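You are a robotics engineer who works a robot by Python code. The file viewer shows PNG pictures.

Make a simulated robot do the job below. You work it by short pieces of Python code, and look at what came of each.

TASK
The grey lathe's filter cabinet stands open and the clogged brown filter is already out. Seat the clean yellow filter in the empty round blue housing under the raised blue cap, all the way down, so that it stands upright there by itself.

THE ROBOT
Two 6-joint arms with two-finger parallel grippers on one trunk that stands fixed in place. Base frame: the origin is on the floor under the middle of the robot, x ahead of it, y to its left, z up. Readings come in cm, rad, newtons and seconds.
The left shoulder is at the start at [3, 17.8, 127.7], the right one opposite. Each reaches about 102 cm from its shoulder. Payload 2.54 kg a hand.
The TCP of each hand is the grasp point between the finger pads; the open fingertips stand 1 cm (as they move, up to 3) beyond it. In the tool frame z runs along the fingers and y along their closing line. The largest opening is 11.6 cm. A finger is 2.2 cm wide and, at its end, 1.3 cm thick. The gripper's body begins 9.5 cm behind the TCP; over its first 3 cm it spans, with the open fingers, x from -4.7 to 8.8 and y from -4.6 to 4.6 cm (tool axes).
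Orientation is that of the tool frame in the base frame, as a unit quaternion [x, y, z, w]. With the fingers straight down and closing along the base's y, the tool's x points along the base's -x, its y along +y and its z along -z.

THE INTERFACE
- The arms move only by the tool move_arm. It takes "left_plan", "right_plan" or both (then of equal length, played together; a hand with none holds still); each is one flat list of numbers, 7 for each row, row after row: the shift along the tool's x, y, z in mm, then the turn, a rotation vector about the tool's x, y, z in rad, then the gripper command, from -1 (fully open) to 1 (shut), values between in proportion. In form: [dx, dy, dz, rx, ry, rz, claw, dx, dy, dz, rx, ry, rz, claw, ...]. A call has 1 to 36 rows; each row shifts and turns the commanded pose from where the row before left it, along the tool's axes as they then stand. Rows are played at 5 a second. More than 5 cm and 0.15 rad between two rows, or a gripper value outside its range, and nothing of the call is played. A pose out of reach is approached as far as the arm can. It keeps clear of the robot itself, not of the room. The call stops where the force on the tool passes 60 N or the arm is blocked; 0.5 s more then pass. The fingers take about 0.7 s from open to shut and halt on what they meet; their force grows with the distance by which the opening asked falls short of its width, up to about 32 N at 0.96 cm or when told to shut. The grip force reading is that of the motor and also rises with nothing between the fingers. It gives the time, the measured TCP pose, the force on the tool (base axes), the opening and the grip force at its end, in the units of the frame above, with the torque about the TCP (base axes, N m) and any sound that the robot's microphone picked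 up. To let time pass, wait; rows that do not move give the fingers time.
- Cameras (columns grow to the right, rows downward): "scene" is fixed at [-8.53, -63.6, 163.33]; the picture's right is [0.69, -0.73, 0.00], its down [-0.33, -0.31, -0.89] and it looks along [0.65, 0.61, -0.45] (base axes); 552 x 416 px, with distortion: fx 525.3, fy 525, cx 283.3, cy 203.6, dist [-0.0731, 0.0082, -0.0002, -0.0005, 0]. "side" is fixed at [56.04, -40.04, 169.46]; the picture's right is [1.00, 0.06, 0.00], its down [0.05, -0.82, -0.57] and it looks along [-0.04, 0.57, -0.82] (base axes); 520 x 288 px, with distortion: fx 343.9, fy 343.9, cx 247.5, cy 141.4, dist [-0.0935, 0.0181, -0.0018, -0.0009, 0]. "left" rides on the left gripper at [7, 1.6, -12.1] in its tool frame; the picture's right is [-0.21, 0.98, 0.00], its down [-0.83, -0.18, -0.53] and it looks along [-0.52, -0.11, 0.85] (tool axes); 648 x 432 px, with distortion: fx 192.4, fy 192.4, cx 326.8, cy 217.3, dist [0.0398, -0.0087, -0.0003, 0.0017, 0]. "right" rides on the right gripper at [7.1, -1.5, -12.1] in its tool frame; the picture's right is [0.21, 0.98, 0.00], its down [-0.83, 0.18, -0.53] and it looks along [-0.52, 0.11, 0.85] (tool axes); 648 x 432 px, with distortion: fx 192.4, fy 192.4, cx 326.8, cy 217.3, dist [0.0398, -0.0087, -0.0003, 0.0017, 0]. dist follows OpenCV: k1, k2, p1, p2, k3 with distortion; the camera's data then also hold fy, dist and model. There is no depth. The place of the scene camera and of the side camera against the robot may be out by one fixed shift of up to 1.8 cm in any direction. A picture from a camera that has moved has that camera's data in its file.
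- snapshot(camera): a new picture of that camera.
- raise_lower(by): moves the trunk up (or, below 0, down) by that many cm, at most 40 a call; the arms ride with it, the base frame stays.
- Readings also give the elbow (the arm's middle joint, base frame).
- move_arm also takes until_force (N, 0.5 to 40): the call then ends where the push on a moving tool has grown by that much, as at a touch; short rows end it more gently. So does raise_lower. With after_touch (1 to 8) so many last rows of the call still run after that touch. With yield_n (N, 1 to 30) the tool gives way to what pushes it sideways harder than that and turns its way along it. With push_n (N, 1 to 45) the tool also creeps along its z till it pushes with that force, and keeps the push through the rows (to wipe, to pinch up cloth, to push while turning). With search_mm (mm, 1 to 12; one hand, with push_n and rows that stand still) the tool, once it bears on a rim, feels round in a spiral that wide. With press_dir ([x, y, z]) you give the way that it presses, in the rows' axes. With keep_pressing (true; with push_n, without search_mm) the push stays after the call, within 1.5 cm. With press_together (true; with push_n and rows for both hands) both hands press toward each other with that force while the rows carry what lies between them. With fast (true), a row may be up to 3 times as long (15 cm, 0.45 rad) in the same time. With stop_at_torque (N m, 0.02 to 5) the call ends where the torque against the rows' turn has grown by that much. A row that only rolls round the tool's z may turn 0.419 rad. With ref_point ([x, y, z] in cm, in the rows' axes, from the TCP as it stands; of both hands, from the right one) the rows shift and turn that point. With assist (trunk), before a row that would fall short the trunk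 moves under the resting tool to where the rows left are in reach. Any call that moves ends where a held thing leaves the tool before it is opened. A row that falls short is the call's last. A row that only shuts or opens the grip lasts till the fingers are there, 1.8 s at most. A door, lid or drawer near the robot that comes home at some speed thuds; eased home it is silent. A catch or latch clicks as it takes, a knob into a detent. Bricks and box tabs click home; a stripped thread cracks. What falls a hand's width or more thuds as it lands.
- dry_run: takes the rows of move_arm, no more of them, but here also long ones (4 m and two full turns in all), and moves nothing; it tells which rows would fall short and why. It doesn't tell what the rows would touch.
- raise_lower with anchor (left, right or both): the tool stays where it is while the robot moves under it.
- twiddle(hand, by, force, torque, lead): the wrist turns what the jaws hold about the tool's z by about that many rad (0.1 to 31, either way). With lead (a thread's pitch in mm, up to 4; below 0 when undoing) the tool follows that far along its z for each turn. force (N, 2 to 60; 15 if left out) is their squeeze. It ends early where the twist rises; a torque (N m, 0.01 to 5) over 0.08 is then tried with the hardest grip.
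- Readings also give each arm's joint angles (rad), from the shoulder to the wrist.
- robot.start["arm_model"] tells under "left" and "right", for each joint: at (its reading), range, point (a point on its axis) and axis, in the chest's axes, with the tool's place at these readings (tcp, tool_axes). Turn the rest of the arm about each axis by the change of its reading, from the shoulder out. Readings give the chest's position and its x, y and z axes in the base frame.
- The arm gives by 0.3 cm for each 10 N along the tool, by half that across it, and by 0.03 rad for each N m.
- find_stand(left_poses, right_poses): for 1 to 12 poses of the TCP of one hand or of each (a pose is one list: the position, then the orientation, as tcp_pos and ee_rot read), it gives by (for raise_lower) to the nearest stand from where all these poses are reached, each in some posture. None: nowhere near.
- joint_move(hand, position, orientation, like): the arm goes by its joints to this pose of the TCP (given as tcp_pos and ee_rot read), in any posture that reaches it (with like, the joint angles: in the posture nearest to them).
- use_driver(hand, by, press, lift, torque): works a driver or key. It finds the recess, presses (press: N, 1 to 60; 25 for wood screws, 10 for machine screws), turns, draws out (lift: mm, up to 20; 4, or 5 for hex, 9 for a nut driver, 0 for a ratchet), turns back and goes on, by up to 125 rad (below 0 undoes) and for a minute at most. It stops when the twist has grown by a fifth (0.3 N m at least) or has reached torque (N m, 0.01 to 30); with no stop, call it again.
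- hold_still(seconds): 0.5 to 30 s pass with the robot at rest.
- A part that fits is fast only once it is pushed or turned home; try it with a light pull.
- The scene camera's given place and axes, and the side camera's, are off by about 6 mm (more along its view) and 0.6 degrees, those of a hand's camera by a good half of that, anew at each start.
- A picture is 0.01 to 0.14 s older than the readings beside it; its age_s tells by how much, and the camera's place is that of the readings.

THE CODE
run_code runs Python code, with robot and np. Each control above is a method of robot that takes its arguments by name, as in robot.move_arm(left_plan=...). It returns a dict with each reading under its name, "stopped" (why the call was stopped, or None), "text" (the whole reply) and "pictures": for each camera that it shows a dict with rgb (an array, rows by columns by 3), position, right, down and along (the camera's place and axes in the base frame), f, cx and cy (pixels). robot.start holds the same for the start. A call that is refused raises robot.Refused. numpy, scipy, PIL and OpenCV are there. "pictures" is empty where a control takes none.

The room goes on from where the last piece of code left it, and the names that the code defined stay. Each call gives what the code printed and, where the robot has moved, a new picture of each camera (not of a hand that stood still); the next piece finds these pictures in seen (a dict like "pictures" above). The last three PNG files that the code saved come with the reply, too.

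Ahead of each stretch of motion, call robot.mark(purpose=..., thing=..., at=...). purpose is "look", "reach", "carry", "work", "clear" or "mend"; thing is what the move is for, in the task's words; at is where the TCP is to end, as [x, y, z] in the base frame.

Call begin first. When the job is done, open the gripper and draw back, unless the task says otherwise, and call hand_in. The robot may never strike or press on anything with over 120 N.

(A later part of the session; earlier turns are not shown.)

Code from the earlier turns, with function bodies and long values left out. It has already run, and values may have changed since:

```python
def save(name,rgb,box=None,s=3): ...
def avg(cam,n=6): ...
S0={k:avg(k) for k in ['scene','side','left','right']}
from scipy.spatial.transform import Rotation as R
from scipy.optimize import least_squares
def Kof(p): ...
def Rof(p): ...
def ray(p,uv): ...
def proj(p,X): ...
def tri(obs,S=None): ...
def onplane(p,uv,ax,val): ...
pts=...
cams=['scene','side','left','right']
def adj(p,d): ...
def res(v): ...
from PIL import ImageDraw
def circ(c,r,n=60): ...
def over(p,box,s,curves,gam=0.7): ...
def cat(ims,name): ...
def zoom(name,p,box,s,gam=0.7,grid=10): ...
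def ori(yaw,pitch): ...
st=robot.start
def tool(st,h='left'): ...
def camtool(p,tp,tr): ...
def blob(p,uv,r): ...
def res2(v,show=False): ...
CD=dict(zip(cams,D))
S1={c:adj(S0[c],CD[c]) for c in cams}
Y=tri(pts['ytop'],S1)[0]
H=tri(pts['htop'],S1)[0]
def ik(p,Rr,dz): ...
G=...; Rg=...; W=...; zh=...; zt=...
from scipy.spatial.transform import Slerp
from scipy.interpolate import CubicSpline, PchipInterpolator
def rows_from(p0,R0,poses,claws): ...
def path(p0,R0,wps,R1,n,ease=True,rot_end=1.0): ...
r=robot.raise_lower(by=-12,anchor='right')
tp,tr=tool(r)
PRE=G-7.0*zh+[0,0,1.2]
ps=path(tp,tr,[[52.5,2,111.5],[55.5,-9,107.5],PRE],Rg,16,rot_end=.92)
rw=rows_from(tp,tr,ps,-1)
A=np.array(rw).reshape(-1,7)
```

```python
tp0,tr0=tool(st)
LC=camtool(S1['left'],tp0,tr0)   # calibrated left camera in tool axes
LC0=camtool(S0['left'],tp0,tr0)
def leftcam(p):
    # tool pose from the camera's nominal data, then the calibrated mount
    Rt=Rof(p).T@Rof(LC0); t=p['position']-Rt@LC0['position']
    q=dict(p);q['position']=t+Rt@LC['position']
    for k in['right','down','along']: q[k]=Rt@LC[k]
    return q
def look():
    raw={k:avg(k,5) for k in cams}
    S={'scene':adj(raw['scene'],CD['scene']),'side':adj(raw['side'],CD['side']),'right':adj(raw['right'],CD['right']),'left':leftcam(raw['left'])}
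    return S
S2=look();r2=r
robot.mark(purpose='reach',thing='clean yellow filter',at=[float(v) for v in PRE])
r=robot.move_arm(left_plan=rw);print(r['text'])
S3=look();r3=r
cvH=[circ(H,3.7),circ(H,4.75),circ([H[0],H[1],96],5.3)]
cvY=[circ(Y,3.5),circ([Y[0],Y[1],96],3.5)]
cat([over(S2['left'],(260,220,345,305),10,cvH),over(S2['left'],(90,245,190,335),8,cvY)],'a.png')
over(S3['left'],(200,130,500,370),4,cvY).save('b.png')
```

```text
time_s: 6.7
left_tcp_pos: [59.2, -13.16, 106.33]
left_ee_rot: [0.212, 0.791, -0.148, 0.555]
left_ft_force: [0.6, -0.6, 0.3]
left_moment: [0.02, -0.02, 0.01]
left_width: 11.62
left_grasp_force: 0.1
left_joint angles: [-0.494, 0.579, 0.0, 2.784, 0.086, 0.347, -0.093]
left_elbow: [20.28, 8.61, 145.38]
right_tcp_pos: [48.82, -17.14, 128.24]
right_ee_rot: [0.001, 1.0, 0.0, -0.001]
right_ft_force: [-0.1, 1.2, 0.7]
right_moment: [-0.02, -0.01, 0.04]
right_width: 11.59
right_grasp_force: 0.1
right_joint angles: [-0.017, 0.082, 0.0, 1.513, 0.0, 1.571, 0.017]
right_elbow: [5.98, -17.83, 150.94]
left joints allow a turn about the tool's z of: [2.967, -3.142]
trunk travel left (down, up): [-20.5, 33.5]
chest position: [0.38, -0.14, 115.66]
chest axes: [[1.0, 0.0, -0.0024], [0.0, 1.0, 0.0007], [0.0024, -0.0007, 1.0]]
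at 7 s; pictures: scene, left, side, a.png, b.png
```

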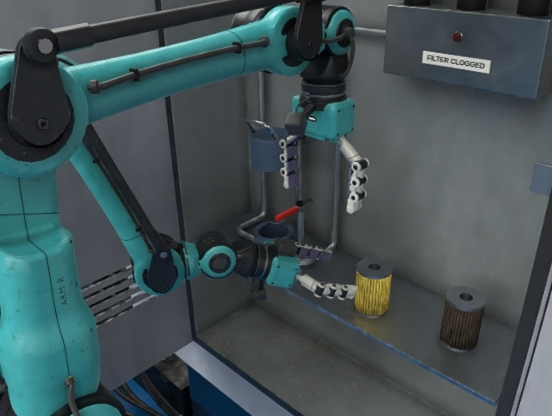

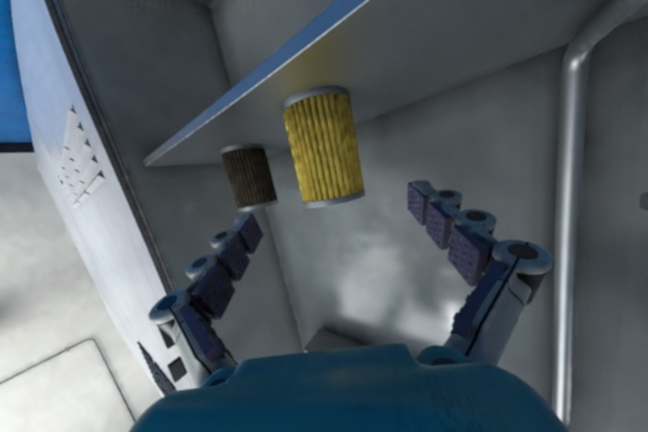

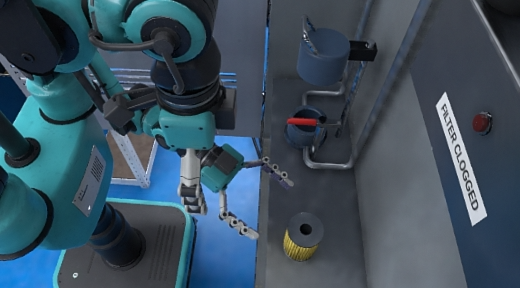

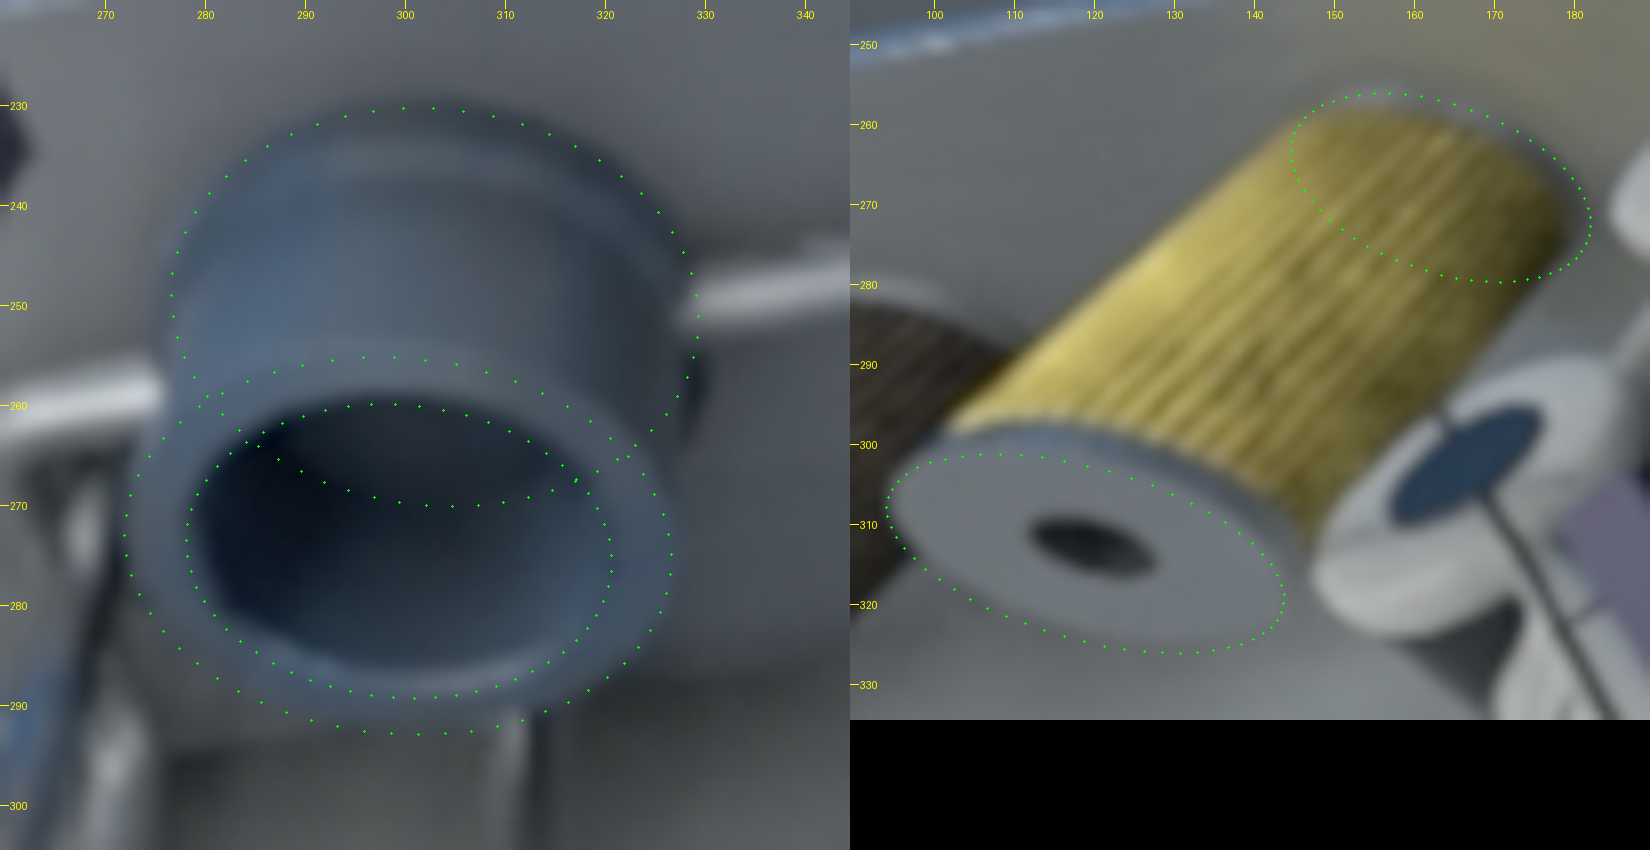

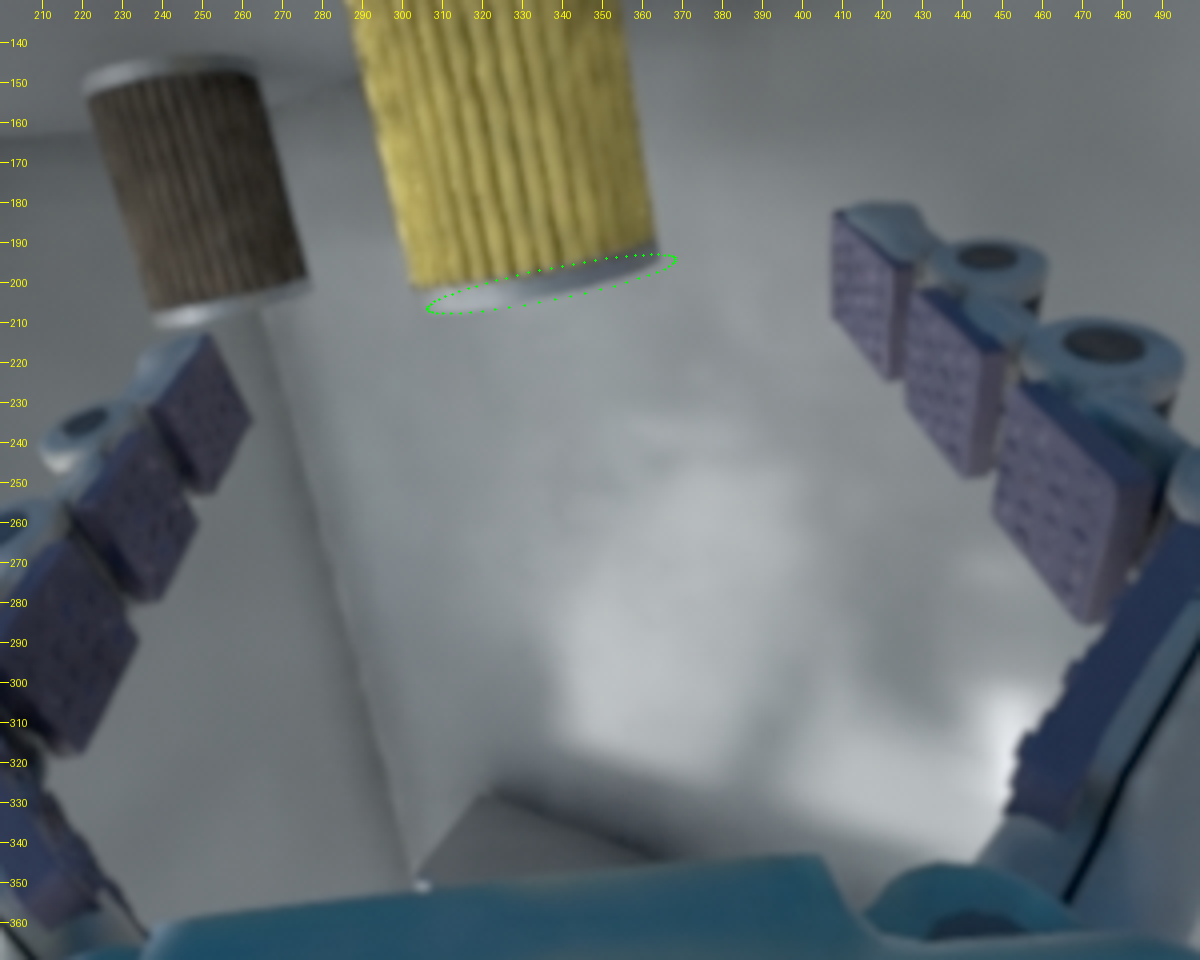

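```python
yt=Rg.as_matrix()[:,1]
G=np.array([Y[0],Y[1],104.4])-0.7*zt-0.15*yt
tp,tr=tool(r)
robot.mark(purpose='reach',thing='clean yellow filter',at=[float(v) for v in G])
ps=path(tp,tr,[G],Rg,6)
r=robot.move_arm(left_plan=rows_from(tp,tr,ps,[-1,-.9,-.8,-.7,-.6,-.5]));print(r['text'],G)
tp,tr=tool(r)
if r['stopped'] is None and np.linalg.norm(tp-G)<0.5:
    r=robot.move_arm(left_plan=[0,0,0,0,0,0,-.2, 0,0,0,0,0,0,1, 0,0,0,0,0,0,1]);print(r['text'])
S4=look();r4=r
cat([over(S4['left'],(220,40,460,300),4,cvY),over(S4['side'],(255,190,345,275),8,cvY)],'a.png')
over(S4['scene'],(290,230,410,330),8,cvY).save('b.png')
```

```text
time_s: 8.4
left_tcp_pos: [65.35, -16.87, 104.48]
left_ee_rot: [0.214, 0.791, -0.149, 0.553]
left_ft_force: [0.3, -1.3, 0.3]
left_moment: [-0.03, 0.02, -0.03]
left_width: 8.7
left_grasp_force: 0.0
left_joint angles: [-0.501, 0.721, 0.0, 2.674, 0.066, 0.351, -0.073]
left_elbow: [23.42, 7.08, 142.45]
right_tcp_pos: [48.81, -17.16, 128.24]
right_ee_rot: [0.001, 1.0, 0.0, -0.001]
right_ft_force: [-0.1, 0.0, 1.1]
right_moment: [0.01, -0.02, -0.01]
right_width: 11.59
right_grasp_force: 0.1
right_joint angles: [-0.017, 0.082, 0.0, 1.513, 0.0, 1.569, 0.017]
right_elbow: [5.98, -17.83, 150.94]
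left joints allow a turn about the tool's z of: [2.967, -3.142]
trunk travel left (down, up): [-20.5, 33.5]
chest position: [0.41, -0.15, 115.66]
chest axes: [[1.0, 0.0, -0.0026], [0.0, 1.0, 0.0008], [0.0026, -0.0008, 1.0]] [ 65.404 -16.85  104.639]
time_s: 9.6
left_tcp_pos: [65.48, -16.85, 104.65]
left_ee_rot: [0.213, 0.791, -0.15, 0.554]
left_ft_force: [0.3, 0.3, -0.7]
left_mean force: [-0.18, -0.21, 0.18]
left_moment: [-0.02, -0.02, 0.02]
left_width: 6.91
left_grasp_force: 31.6
left_joint angles: [-0.499, 0.724, 0.0, 2.676, 0.073, 0.344, -0.079]
left_elbow: [23.18, 6.55, 142.34]
right_tcp_pos: [48.83, -17.16, 128.23]
right_ee_rot: [0.001, 1.0, 0.0, -0.001]
right_ft_force: [0.6, 0.2, 0.5]
right_mean force: [0.03, -0.04, -0.05]
right_moment: [-0.01, -0.02, 0.0]
right_width: 11.59
right_grasp_force: 0.1
right_joint angles: [-0.017, 0.082, 0.0, 1.513, 0.0, 1.569, 0.017]
right_elbow: [5.98, -17.83, 150.94]
left joints allow a turn about the tool's z of: [2.967, -3.142]
trunk travel left (down, up): [-20.5, 33.5]
chest position: [0.41, -0.15, 115.66]
chest axes: [[1.0, 0.0, -0.0027], [0.0, 1.0, 0.0008], [0.0027, -0.0008, 1.0]]
at 10 s; pictures: scene, left, side, a.png, b.png
```

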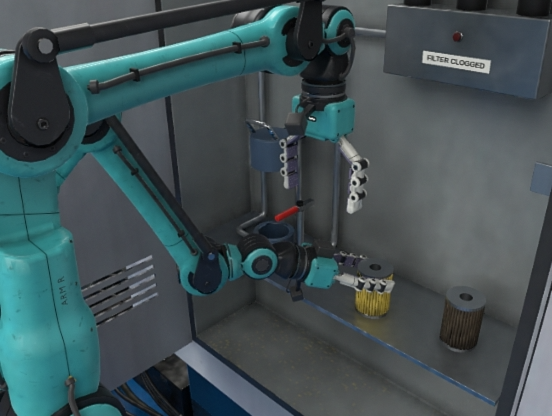

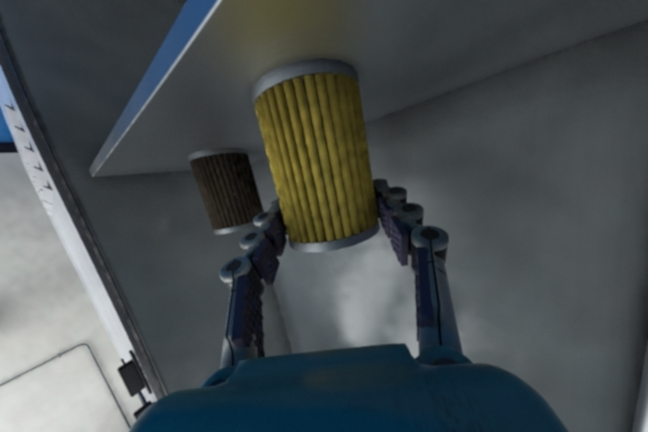

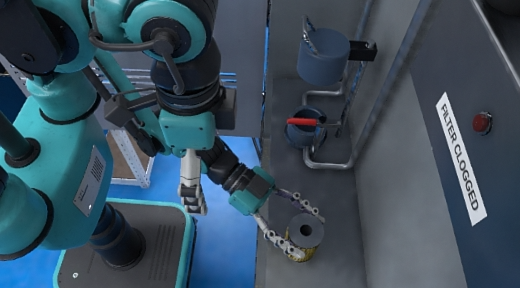

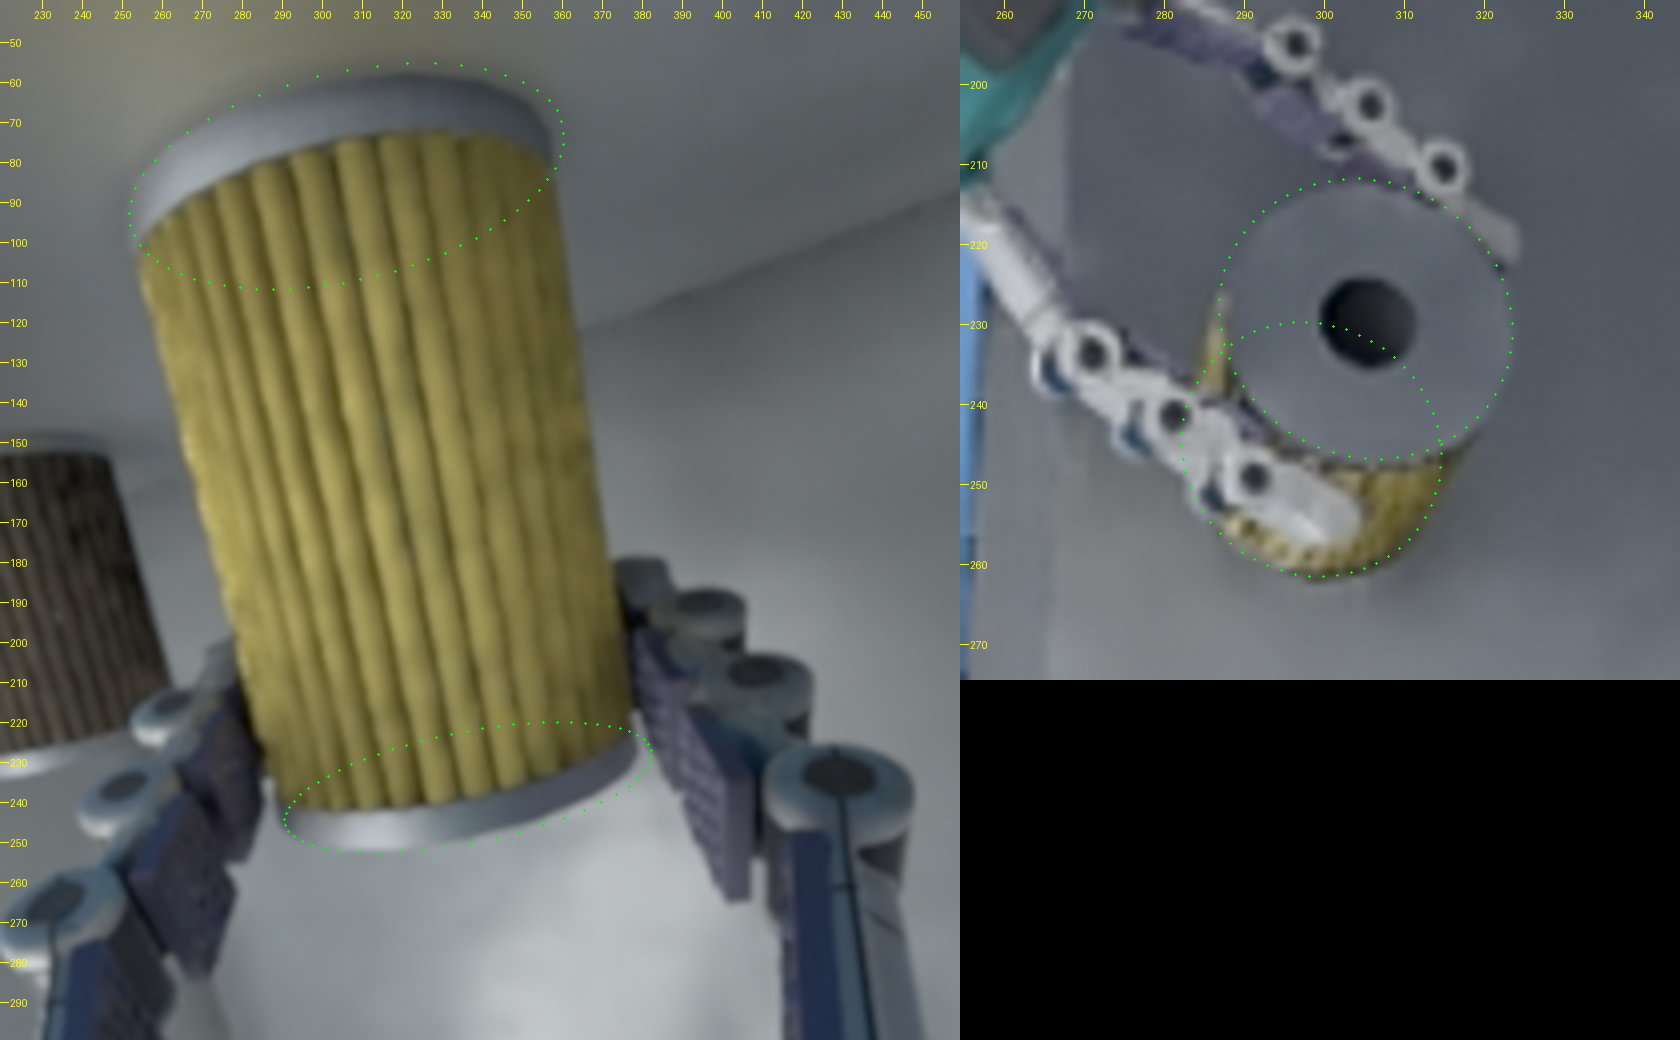

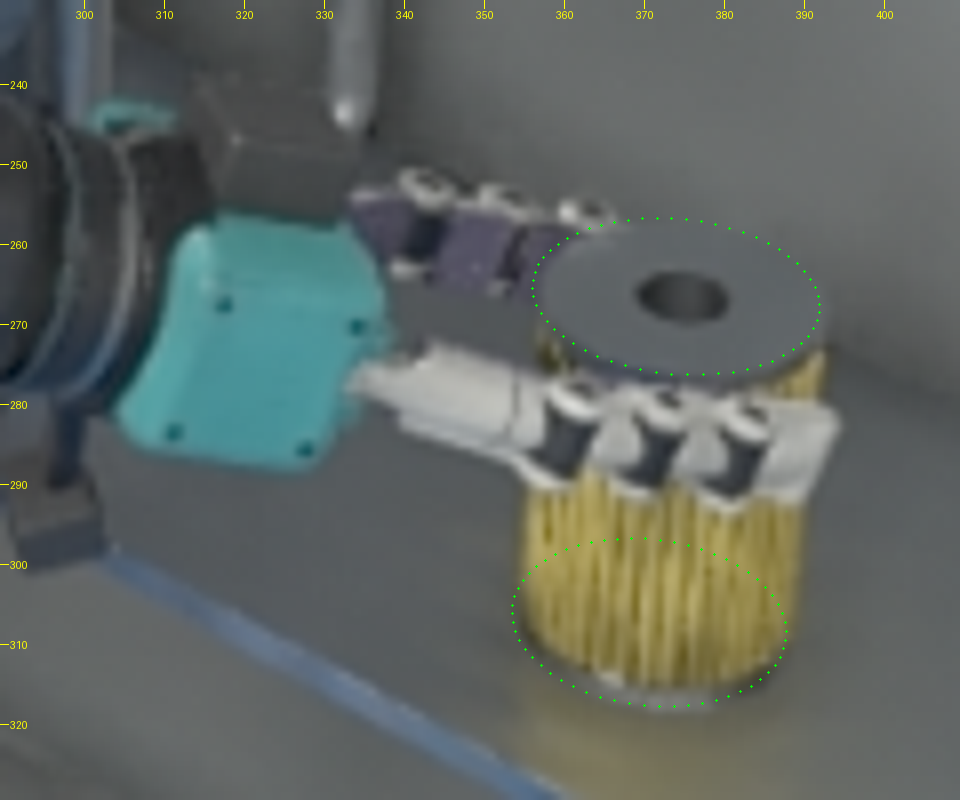

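```python
tp,tr=tool(r)
Yg=tri({'scene':tuple(blob(S4['scene'],(375,266.6),8)),'side':tuple(blob(S4['side'],(305.5,229.7),8))},S4);print(Yg)
OFF=Yg[0]-tp;print(OFF)
o2=np.array([OFF[0],OFF[1],0])
wps=[np.array(c)-o2 for c in [(65.6,-16.8,107.2),(61,-10.5,110.8),(56.2,-2.5,112.1),(55.2,5,112.2),(56.6,11.3,112.2),(60,14.2,112.2)]]
ps=path(tp,tr,wps,Rg,18)
rw=rows_from(tp,tr,ps,1)
d=robot.dry_run(left_plan=rw)['text'];print(d)
if 'every row' in d:
    robot.mark(purpose='carry',thing='clean yellow filter',at=[float(v) for v in wps[-1]])
    r=robot.move_arm(left_plan=rw);print(r['text'],wps[-1])
    S5=look();r5=r
    tp,tr=tool(r);T=tp+OFF
    cvF=[circ(T,3.5),circ(T-[0,0,10],3.5)]
    cat([over(S5['left'],(220,0,480,300),4,cvF+cvH),over(S5['side'],(235,55,345,165),7,cvF+cvH)],'a.png')
    over(S5['scene'],(190,160,320,280),8,cvF+cvH).save('b.png')
```

```text
(array([ 66.066, -17.243, 105.958]), {'scene': [-0.0, -0.1], 'side': [0.0, 0.1]})
[ 0.586 -0.393  1.308]
every row is in reach
time_s: 14.4
left_tcp_pos: [59.08, 14.47, 111.86]
left_ee_rot: [0.21, 0.792, -0.148, 0.554]
left_ft_force: [0.1, 0.0, -1.0]
left_moment: [-0.02, 0.0, -0.02]
left_width: 6.91
left_grasp_force: 31.7
left_joint angles: [0.223, 0.326, 0.0, 2.651, 1.082, 0.806, -1.218]
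left_elbow: [14.05, 20.37, 149.21]
right_tcp_pos: [48.85, -16.95, 128.11]
right_ee_rot: [0.001, 1.0, 0.0, -0.001]
right_ft_force: [-0.6, 0.9, -0.2]
right_moment: [-0.02, -0.01, -0.02]
right_width: 11.59
right_grasp_force: 0.0
right_joint angles: [-0.017, 0.082, 0.0, 1.513, 0.0, 1.571, 0.017]
right_elbow: [5.98, -17.83, 150.94]
left joints allow a turn about the tool's z of: [1.745, -4.189]
trunk travel left (down, up): [-20.5, 33.5]
chest position: [0.26, 0.03, 115.8]
chest axes: [[1.0, 0.0, -0.0025], [0.0, 1.0, -0.0002], [0.0025, 0.0002, 1.0]] [ 59.414  14.593 112.2  ]
at 14 s; pictures: scene, left, side, a.png, b.png
```

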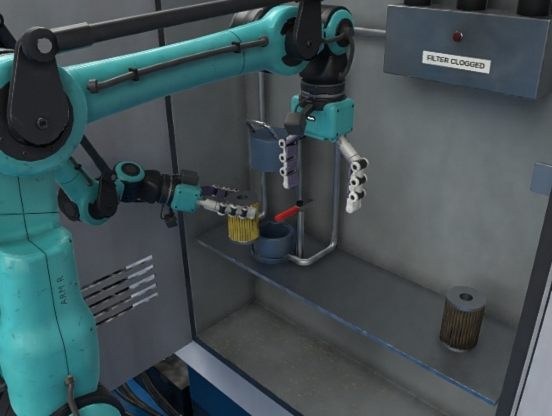

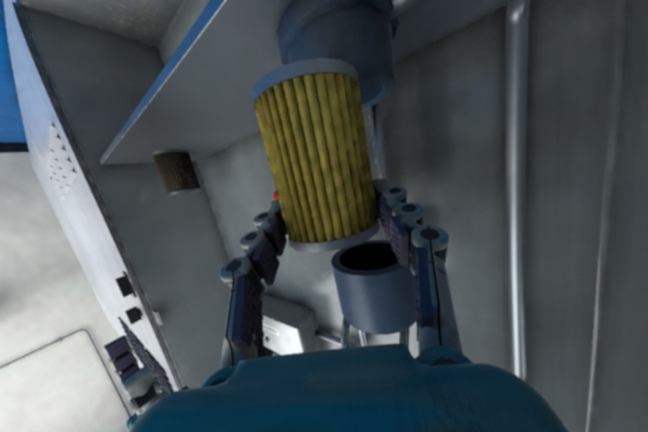

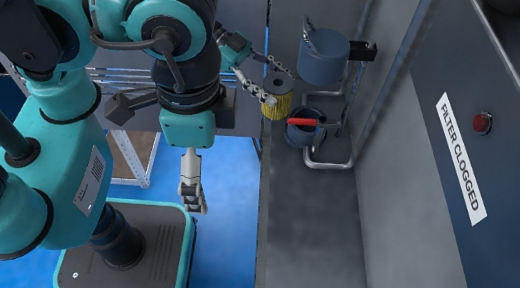

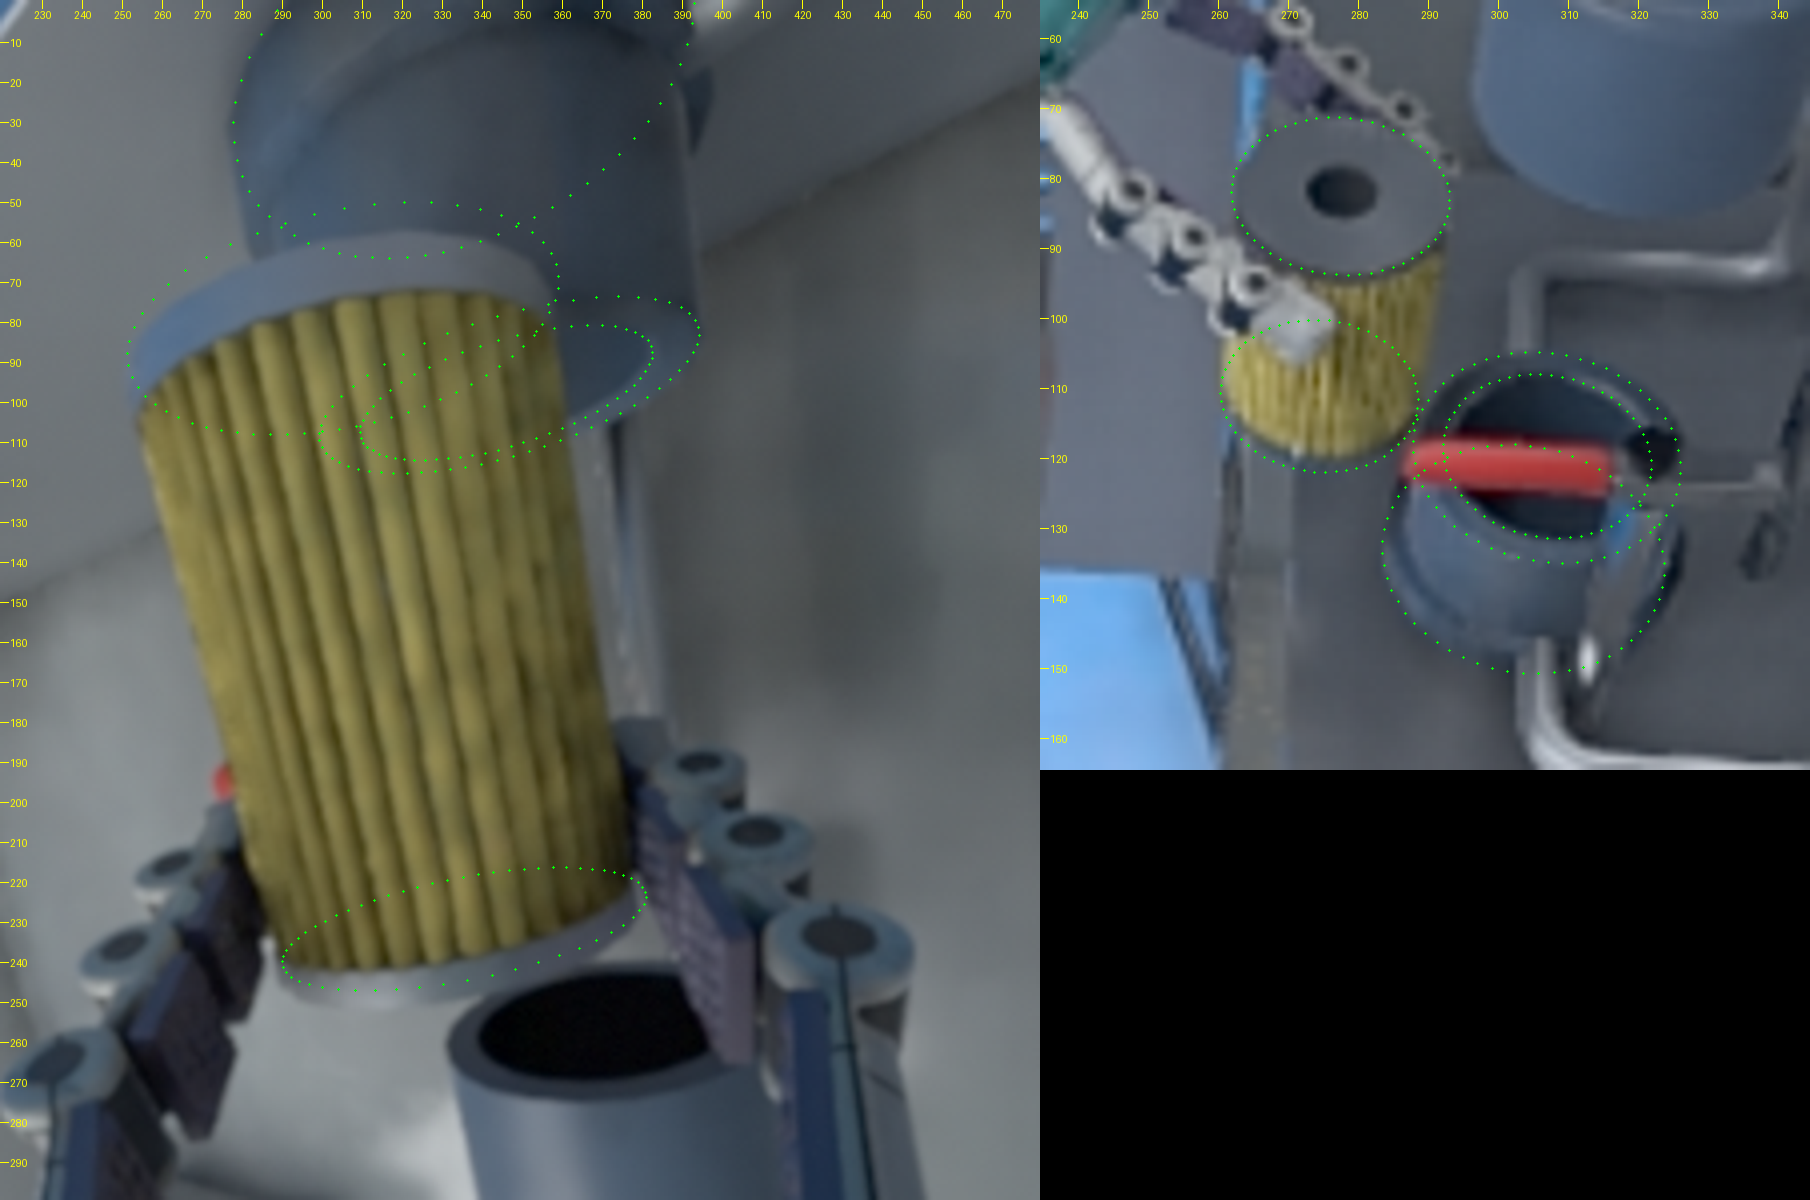

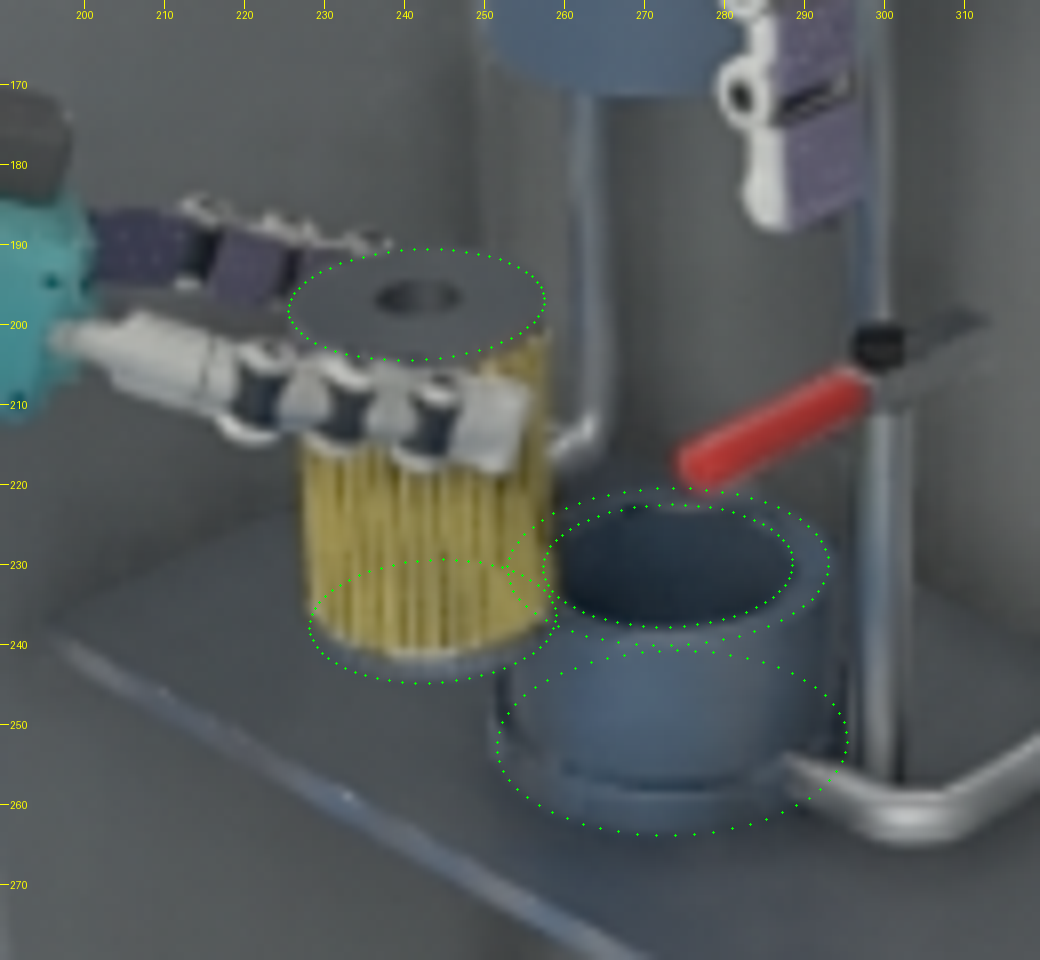

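```python
sn=robot.snapshot(camera='left');print(sn['text'])
def now():
    sn=robot.snapshot(camera='left')
    if 'left_tcp_pos' in sn: return tool(sn)
    p=sn['pictures']['left'];Rt=Rof(p).T@Rof(LC0);return p['position']-Rt@LC0['position'],R.from_matrix(Rt)
tp,tr=now();print(tp,(Rg.inv()*tr).as_rotvec())
Yg5=tri({'scene':tuple(blob(S5['scene'],(241.5,196.6),8)),'side':tuple(blob(S5['side'],(277.6,82),8))},S5);print(Yg5,Yg5[0]-tp)
HOV=np.array([H[0],H[1],111.6])-o2
ps=path(tp,tr,[np.array([64,13.9,112.1])-o2,HOV],Rg,8)
robot.mark(purpose='carry',thing='clean yellow filter',at=[float(v) for v in HOV])
r=robot.move_arm(left_plan=rows_from(tp,tr,ps,1));print(r['text'],HOV)
import time;time.sleep(0.6)
S6=look();tp,tr=now();print(tp,(Rg.inv()*tr).as_rotvec());T=tp+OFF
cvF=[circ(T,3.5),circ(T-[0,0,10],3.5)]
cat([over(S6['left'],(200,0,440,280),4,cvF+cvH),over(S6['side'],(265,55,355,165),8,cvF+cvH)],'a.png')
over(S6['scene'],(220,170,320,280),9,cvF+cvH).save('b.png')
```

```text
taken
[ 58.895  14.358 111.848] [-0.005 -0.002 -0.003]
(array([ 59.653,  14.054, 113.328]), {'scene': [0.1, 0.1], 'side': [-0.0, -0.1]}) [ 0.758 -0.304  1.48 ]
time_s: 16.6
left_tcp_pos: [67.42, 13.29, 111.61]
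left_ee_rot: [0.213, 0.791, -0.151, 0.553]
left_ft_force: [-0.3, 0.1, -1.7]
left_moment: [0.01, 0.01, -0.01]
left_width: 6.91
left_grasp_force: 31.9
left_joint angles: [0.159, 0.483, 0.0, 2.539, 1.056, 0.759, -1.178]
left_elbow: [19.22, 20.15, 147.27]
right_tcp_pos: [48.83, -16.95, 128.12]
right_ee_rot: [0.001, 1.0, 0.0, -0.001]
right_ft_force: [0.3, -1.4, 0.1]
right_moment: [-0.05, -0.01, -0.02]
right_width: 11.59
right_grasp_force: 0.0
right_joint angles: [-0.017, 0.082, 0.0, 1.513, 0.0, 1.569, 0.017]
right_elbow: [5.98, -17.83, 150.94]
left joints allow a turn about the tool's z of: [1.745, -4.189]
trunk travel left (down, up): [-20.5, 33.5]
chest position: [0.29, 0.03, 115.8]
chest axes: [[1.0, 0.0, -0.0027], [0.0, 1.0, -0.0001], [0.0027, 0.0001, 1.0]] [ 67.259  13.189 111.6  ]
[ 67.369  13.172 111.405] [ 0.004  0.001 -0.002]
at 17 s; pictures: scene, left, side, a.png, b.png
```

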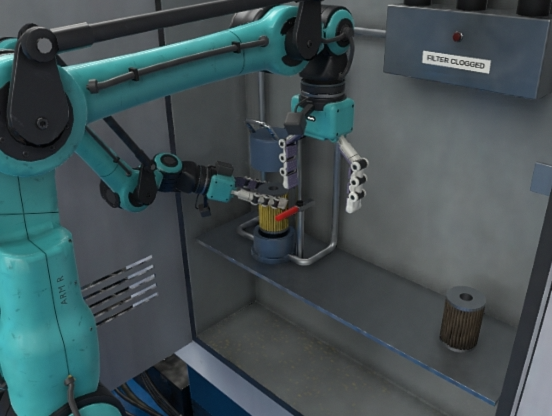

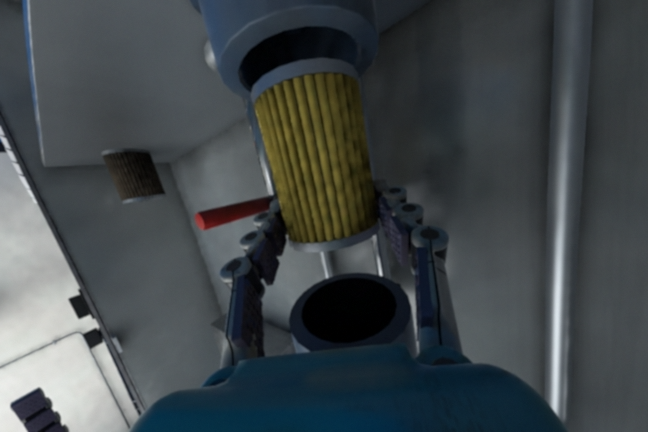

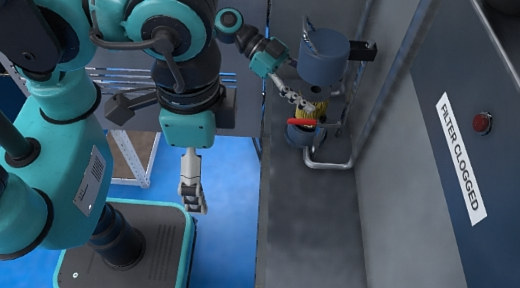

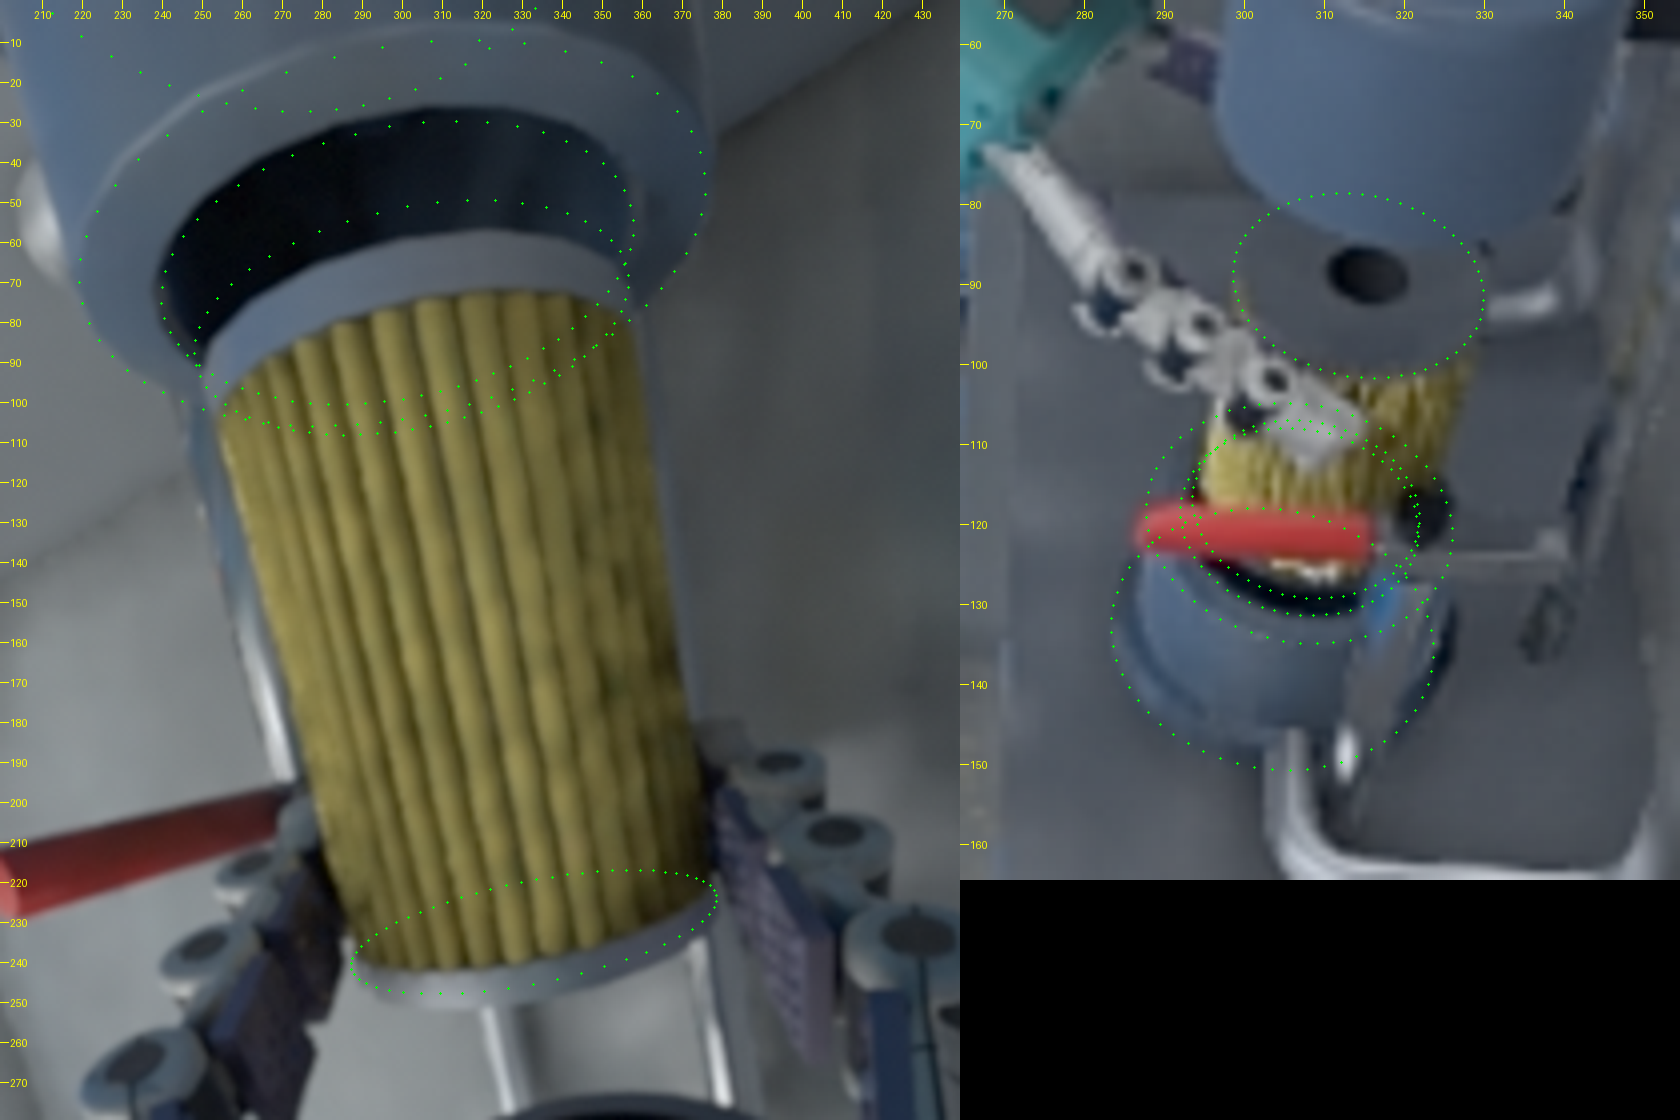

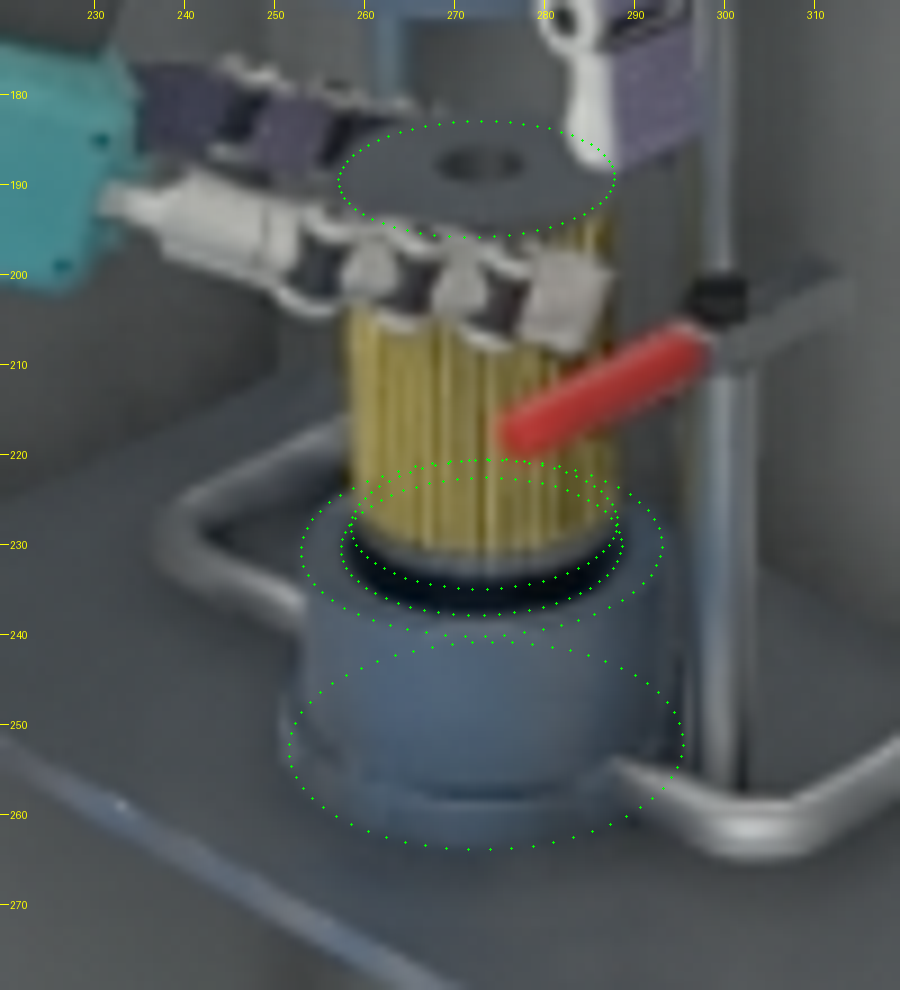

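```python
from scipy.ndimage import map_coordinates, gaussian_filter
def edges(p,c,rad,a0,a1,n=30,w=4,mode='abs'):
    # angles are measured from the direction toward the camera
    b=np.arctan2(p['position'][1]-c[1],p['position'][0]-c[0]);t=b+np.radians(np.linspace(a0,a1,n))
    f=lambda t:proj(p,np.c_[c[0]+rad*np.cos(t),c[1]+rad*np.sin(t),np.full(len(t),c[2])])
    uv=f(t);tg=f(t+.01)-uv;tg/=np.linalg.norm(tg,axis=1)[:,None];nr=np.c_[-tg[:,1],tg[:,0]]
    im=np.asarray(p['rgb'],float)
    g=im.mean(2) if mode=='abs' else im[...,0]-im[...,2]
    g=gaussian_filter(g,.6);s=np.arange(-w,w+.01,.1);out=[]
    for q,m in zip(uv,nr):
        v=map_coordinates(g,[q[1]+s*m[1],q[0]+s*m[0]],order=3,mode='nearest');d=np.abs(np.gradient(v));i=d.argmax()
        if 0<i<len(s)-1: out.append(q+s[i]*m)
    return np.array(out)
def cdist(p,c,rad,E):
    uv=proj(p,circ(c,rad,721));out=[]
    for e in E:
        i=min(np.argmin(((uv-e)**2).sum(1)),719);t=uv[i+1]-uv[i];t/=np.linalg.norm(t);d=e-uv[i];out.append(t[0]*d[1]-t[1]*d[0])
    return np.array(out)
p=S6['left'];Hc=H-[0,0,.2];Fb=T+[0,0,-9.5];Ft=T+[0,0,.3]
E={'hin':edges(p,Hc,3.7,-95,75,40,5),'fb':edges(p,Fb,3.5,-70,50,30,4),'fb2':edges(p,Fb+[0,0,.7],3.5,-65,65,30,5,'y'),
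   'ft2':edges(p,Ft-[0,0,.6],3.5,-65,65,30,5,'y'),'ft':edges(p,Ft,3.5,-60,70,30,3)}
out={}
for k,c0,rad in [('hin',Hc,3.7),('hin',Hc,3.75),('hin',Hc,3.8),('fb',Fb,3.5),('fb2',Fb+[0,0,.7],3.5),('ft2',Ft-[0,0,.6],3.5),('ft',Ft,3.5)]:
    o=least_squares(lambda c:cdist(p,c,rad,E[k]),c0,loss='soft_l1',f_scale=.4,diff_step=1e-5);out[k]=o.x;print(k,rad,o.x,np.median(np.abs(o.fun)))
box=(200,0,420,270);im=over(p,box,5,[]);d=ImageDraw.Draw(im)
for k in E:
    for q in (E[k]+.5-box[:2])*5: d.ellipse([q[0]-1.5,q[1]-1.5,q[0]+1.5,q[1]+1.5],fill='red')
im.save('a.png')
Y6=tri({'scene':tuple(blob(S6['scene'],(272.5,187.6),7)),'side':tuple(blob(S6['side'],(315.4,88.8),7))},S6);print(Y6)
cat([over(S6['scene'],(245,205,300,270),14,[]),over(S6['side'],(280,95,335,155),14,[])],'b.png')
```

```text
hin 3.7 [ 67.733  12.91  102.055] 0.40801912066259327
hin 3.75 [ 67.894  12.793 101.96 ] 0.4096652074346097
hin 3.8 [ 68.048  12.681 101.871] 0.4078755033964302
fb 3.5 [ 67.968  12.773 103.036] 0.11357132742916265
fb2 3.5 [ 68.129  12.688 103.594] 0.08222219845631795
ft2 3.5 [ 68.335  12.573 112.497] 0.09597864429733026
ft 3.5 [ 68.273  12.559 113.129] 0.15161418963573703
(array([ 68.133,  12.835, 113.008]), {'scene': [0.1, 0.0], 'side': [-0.0, -0.1]})
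at 17 s; pictures: a.png, b.png
```

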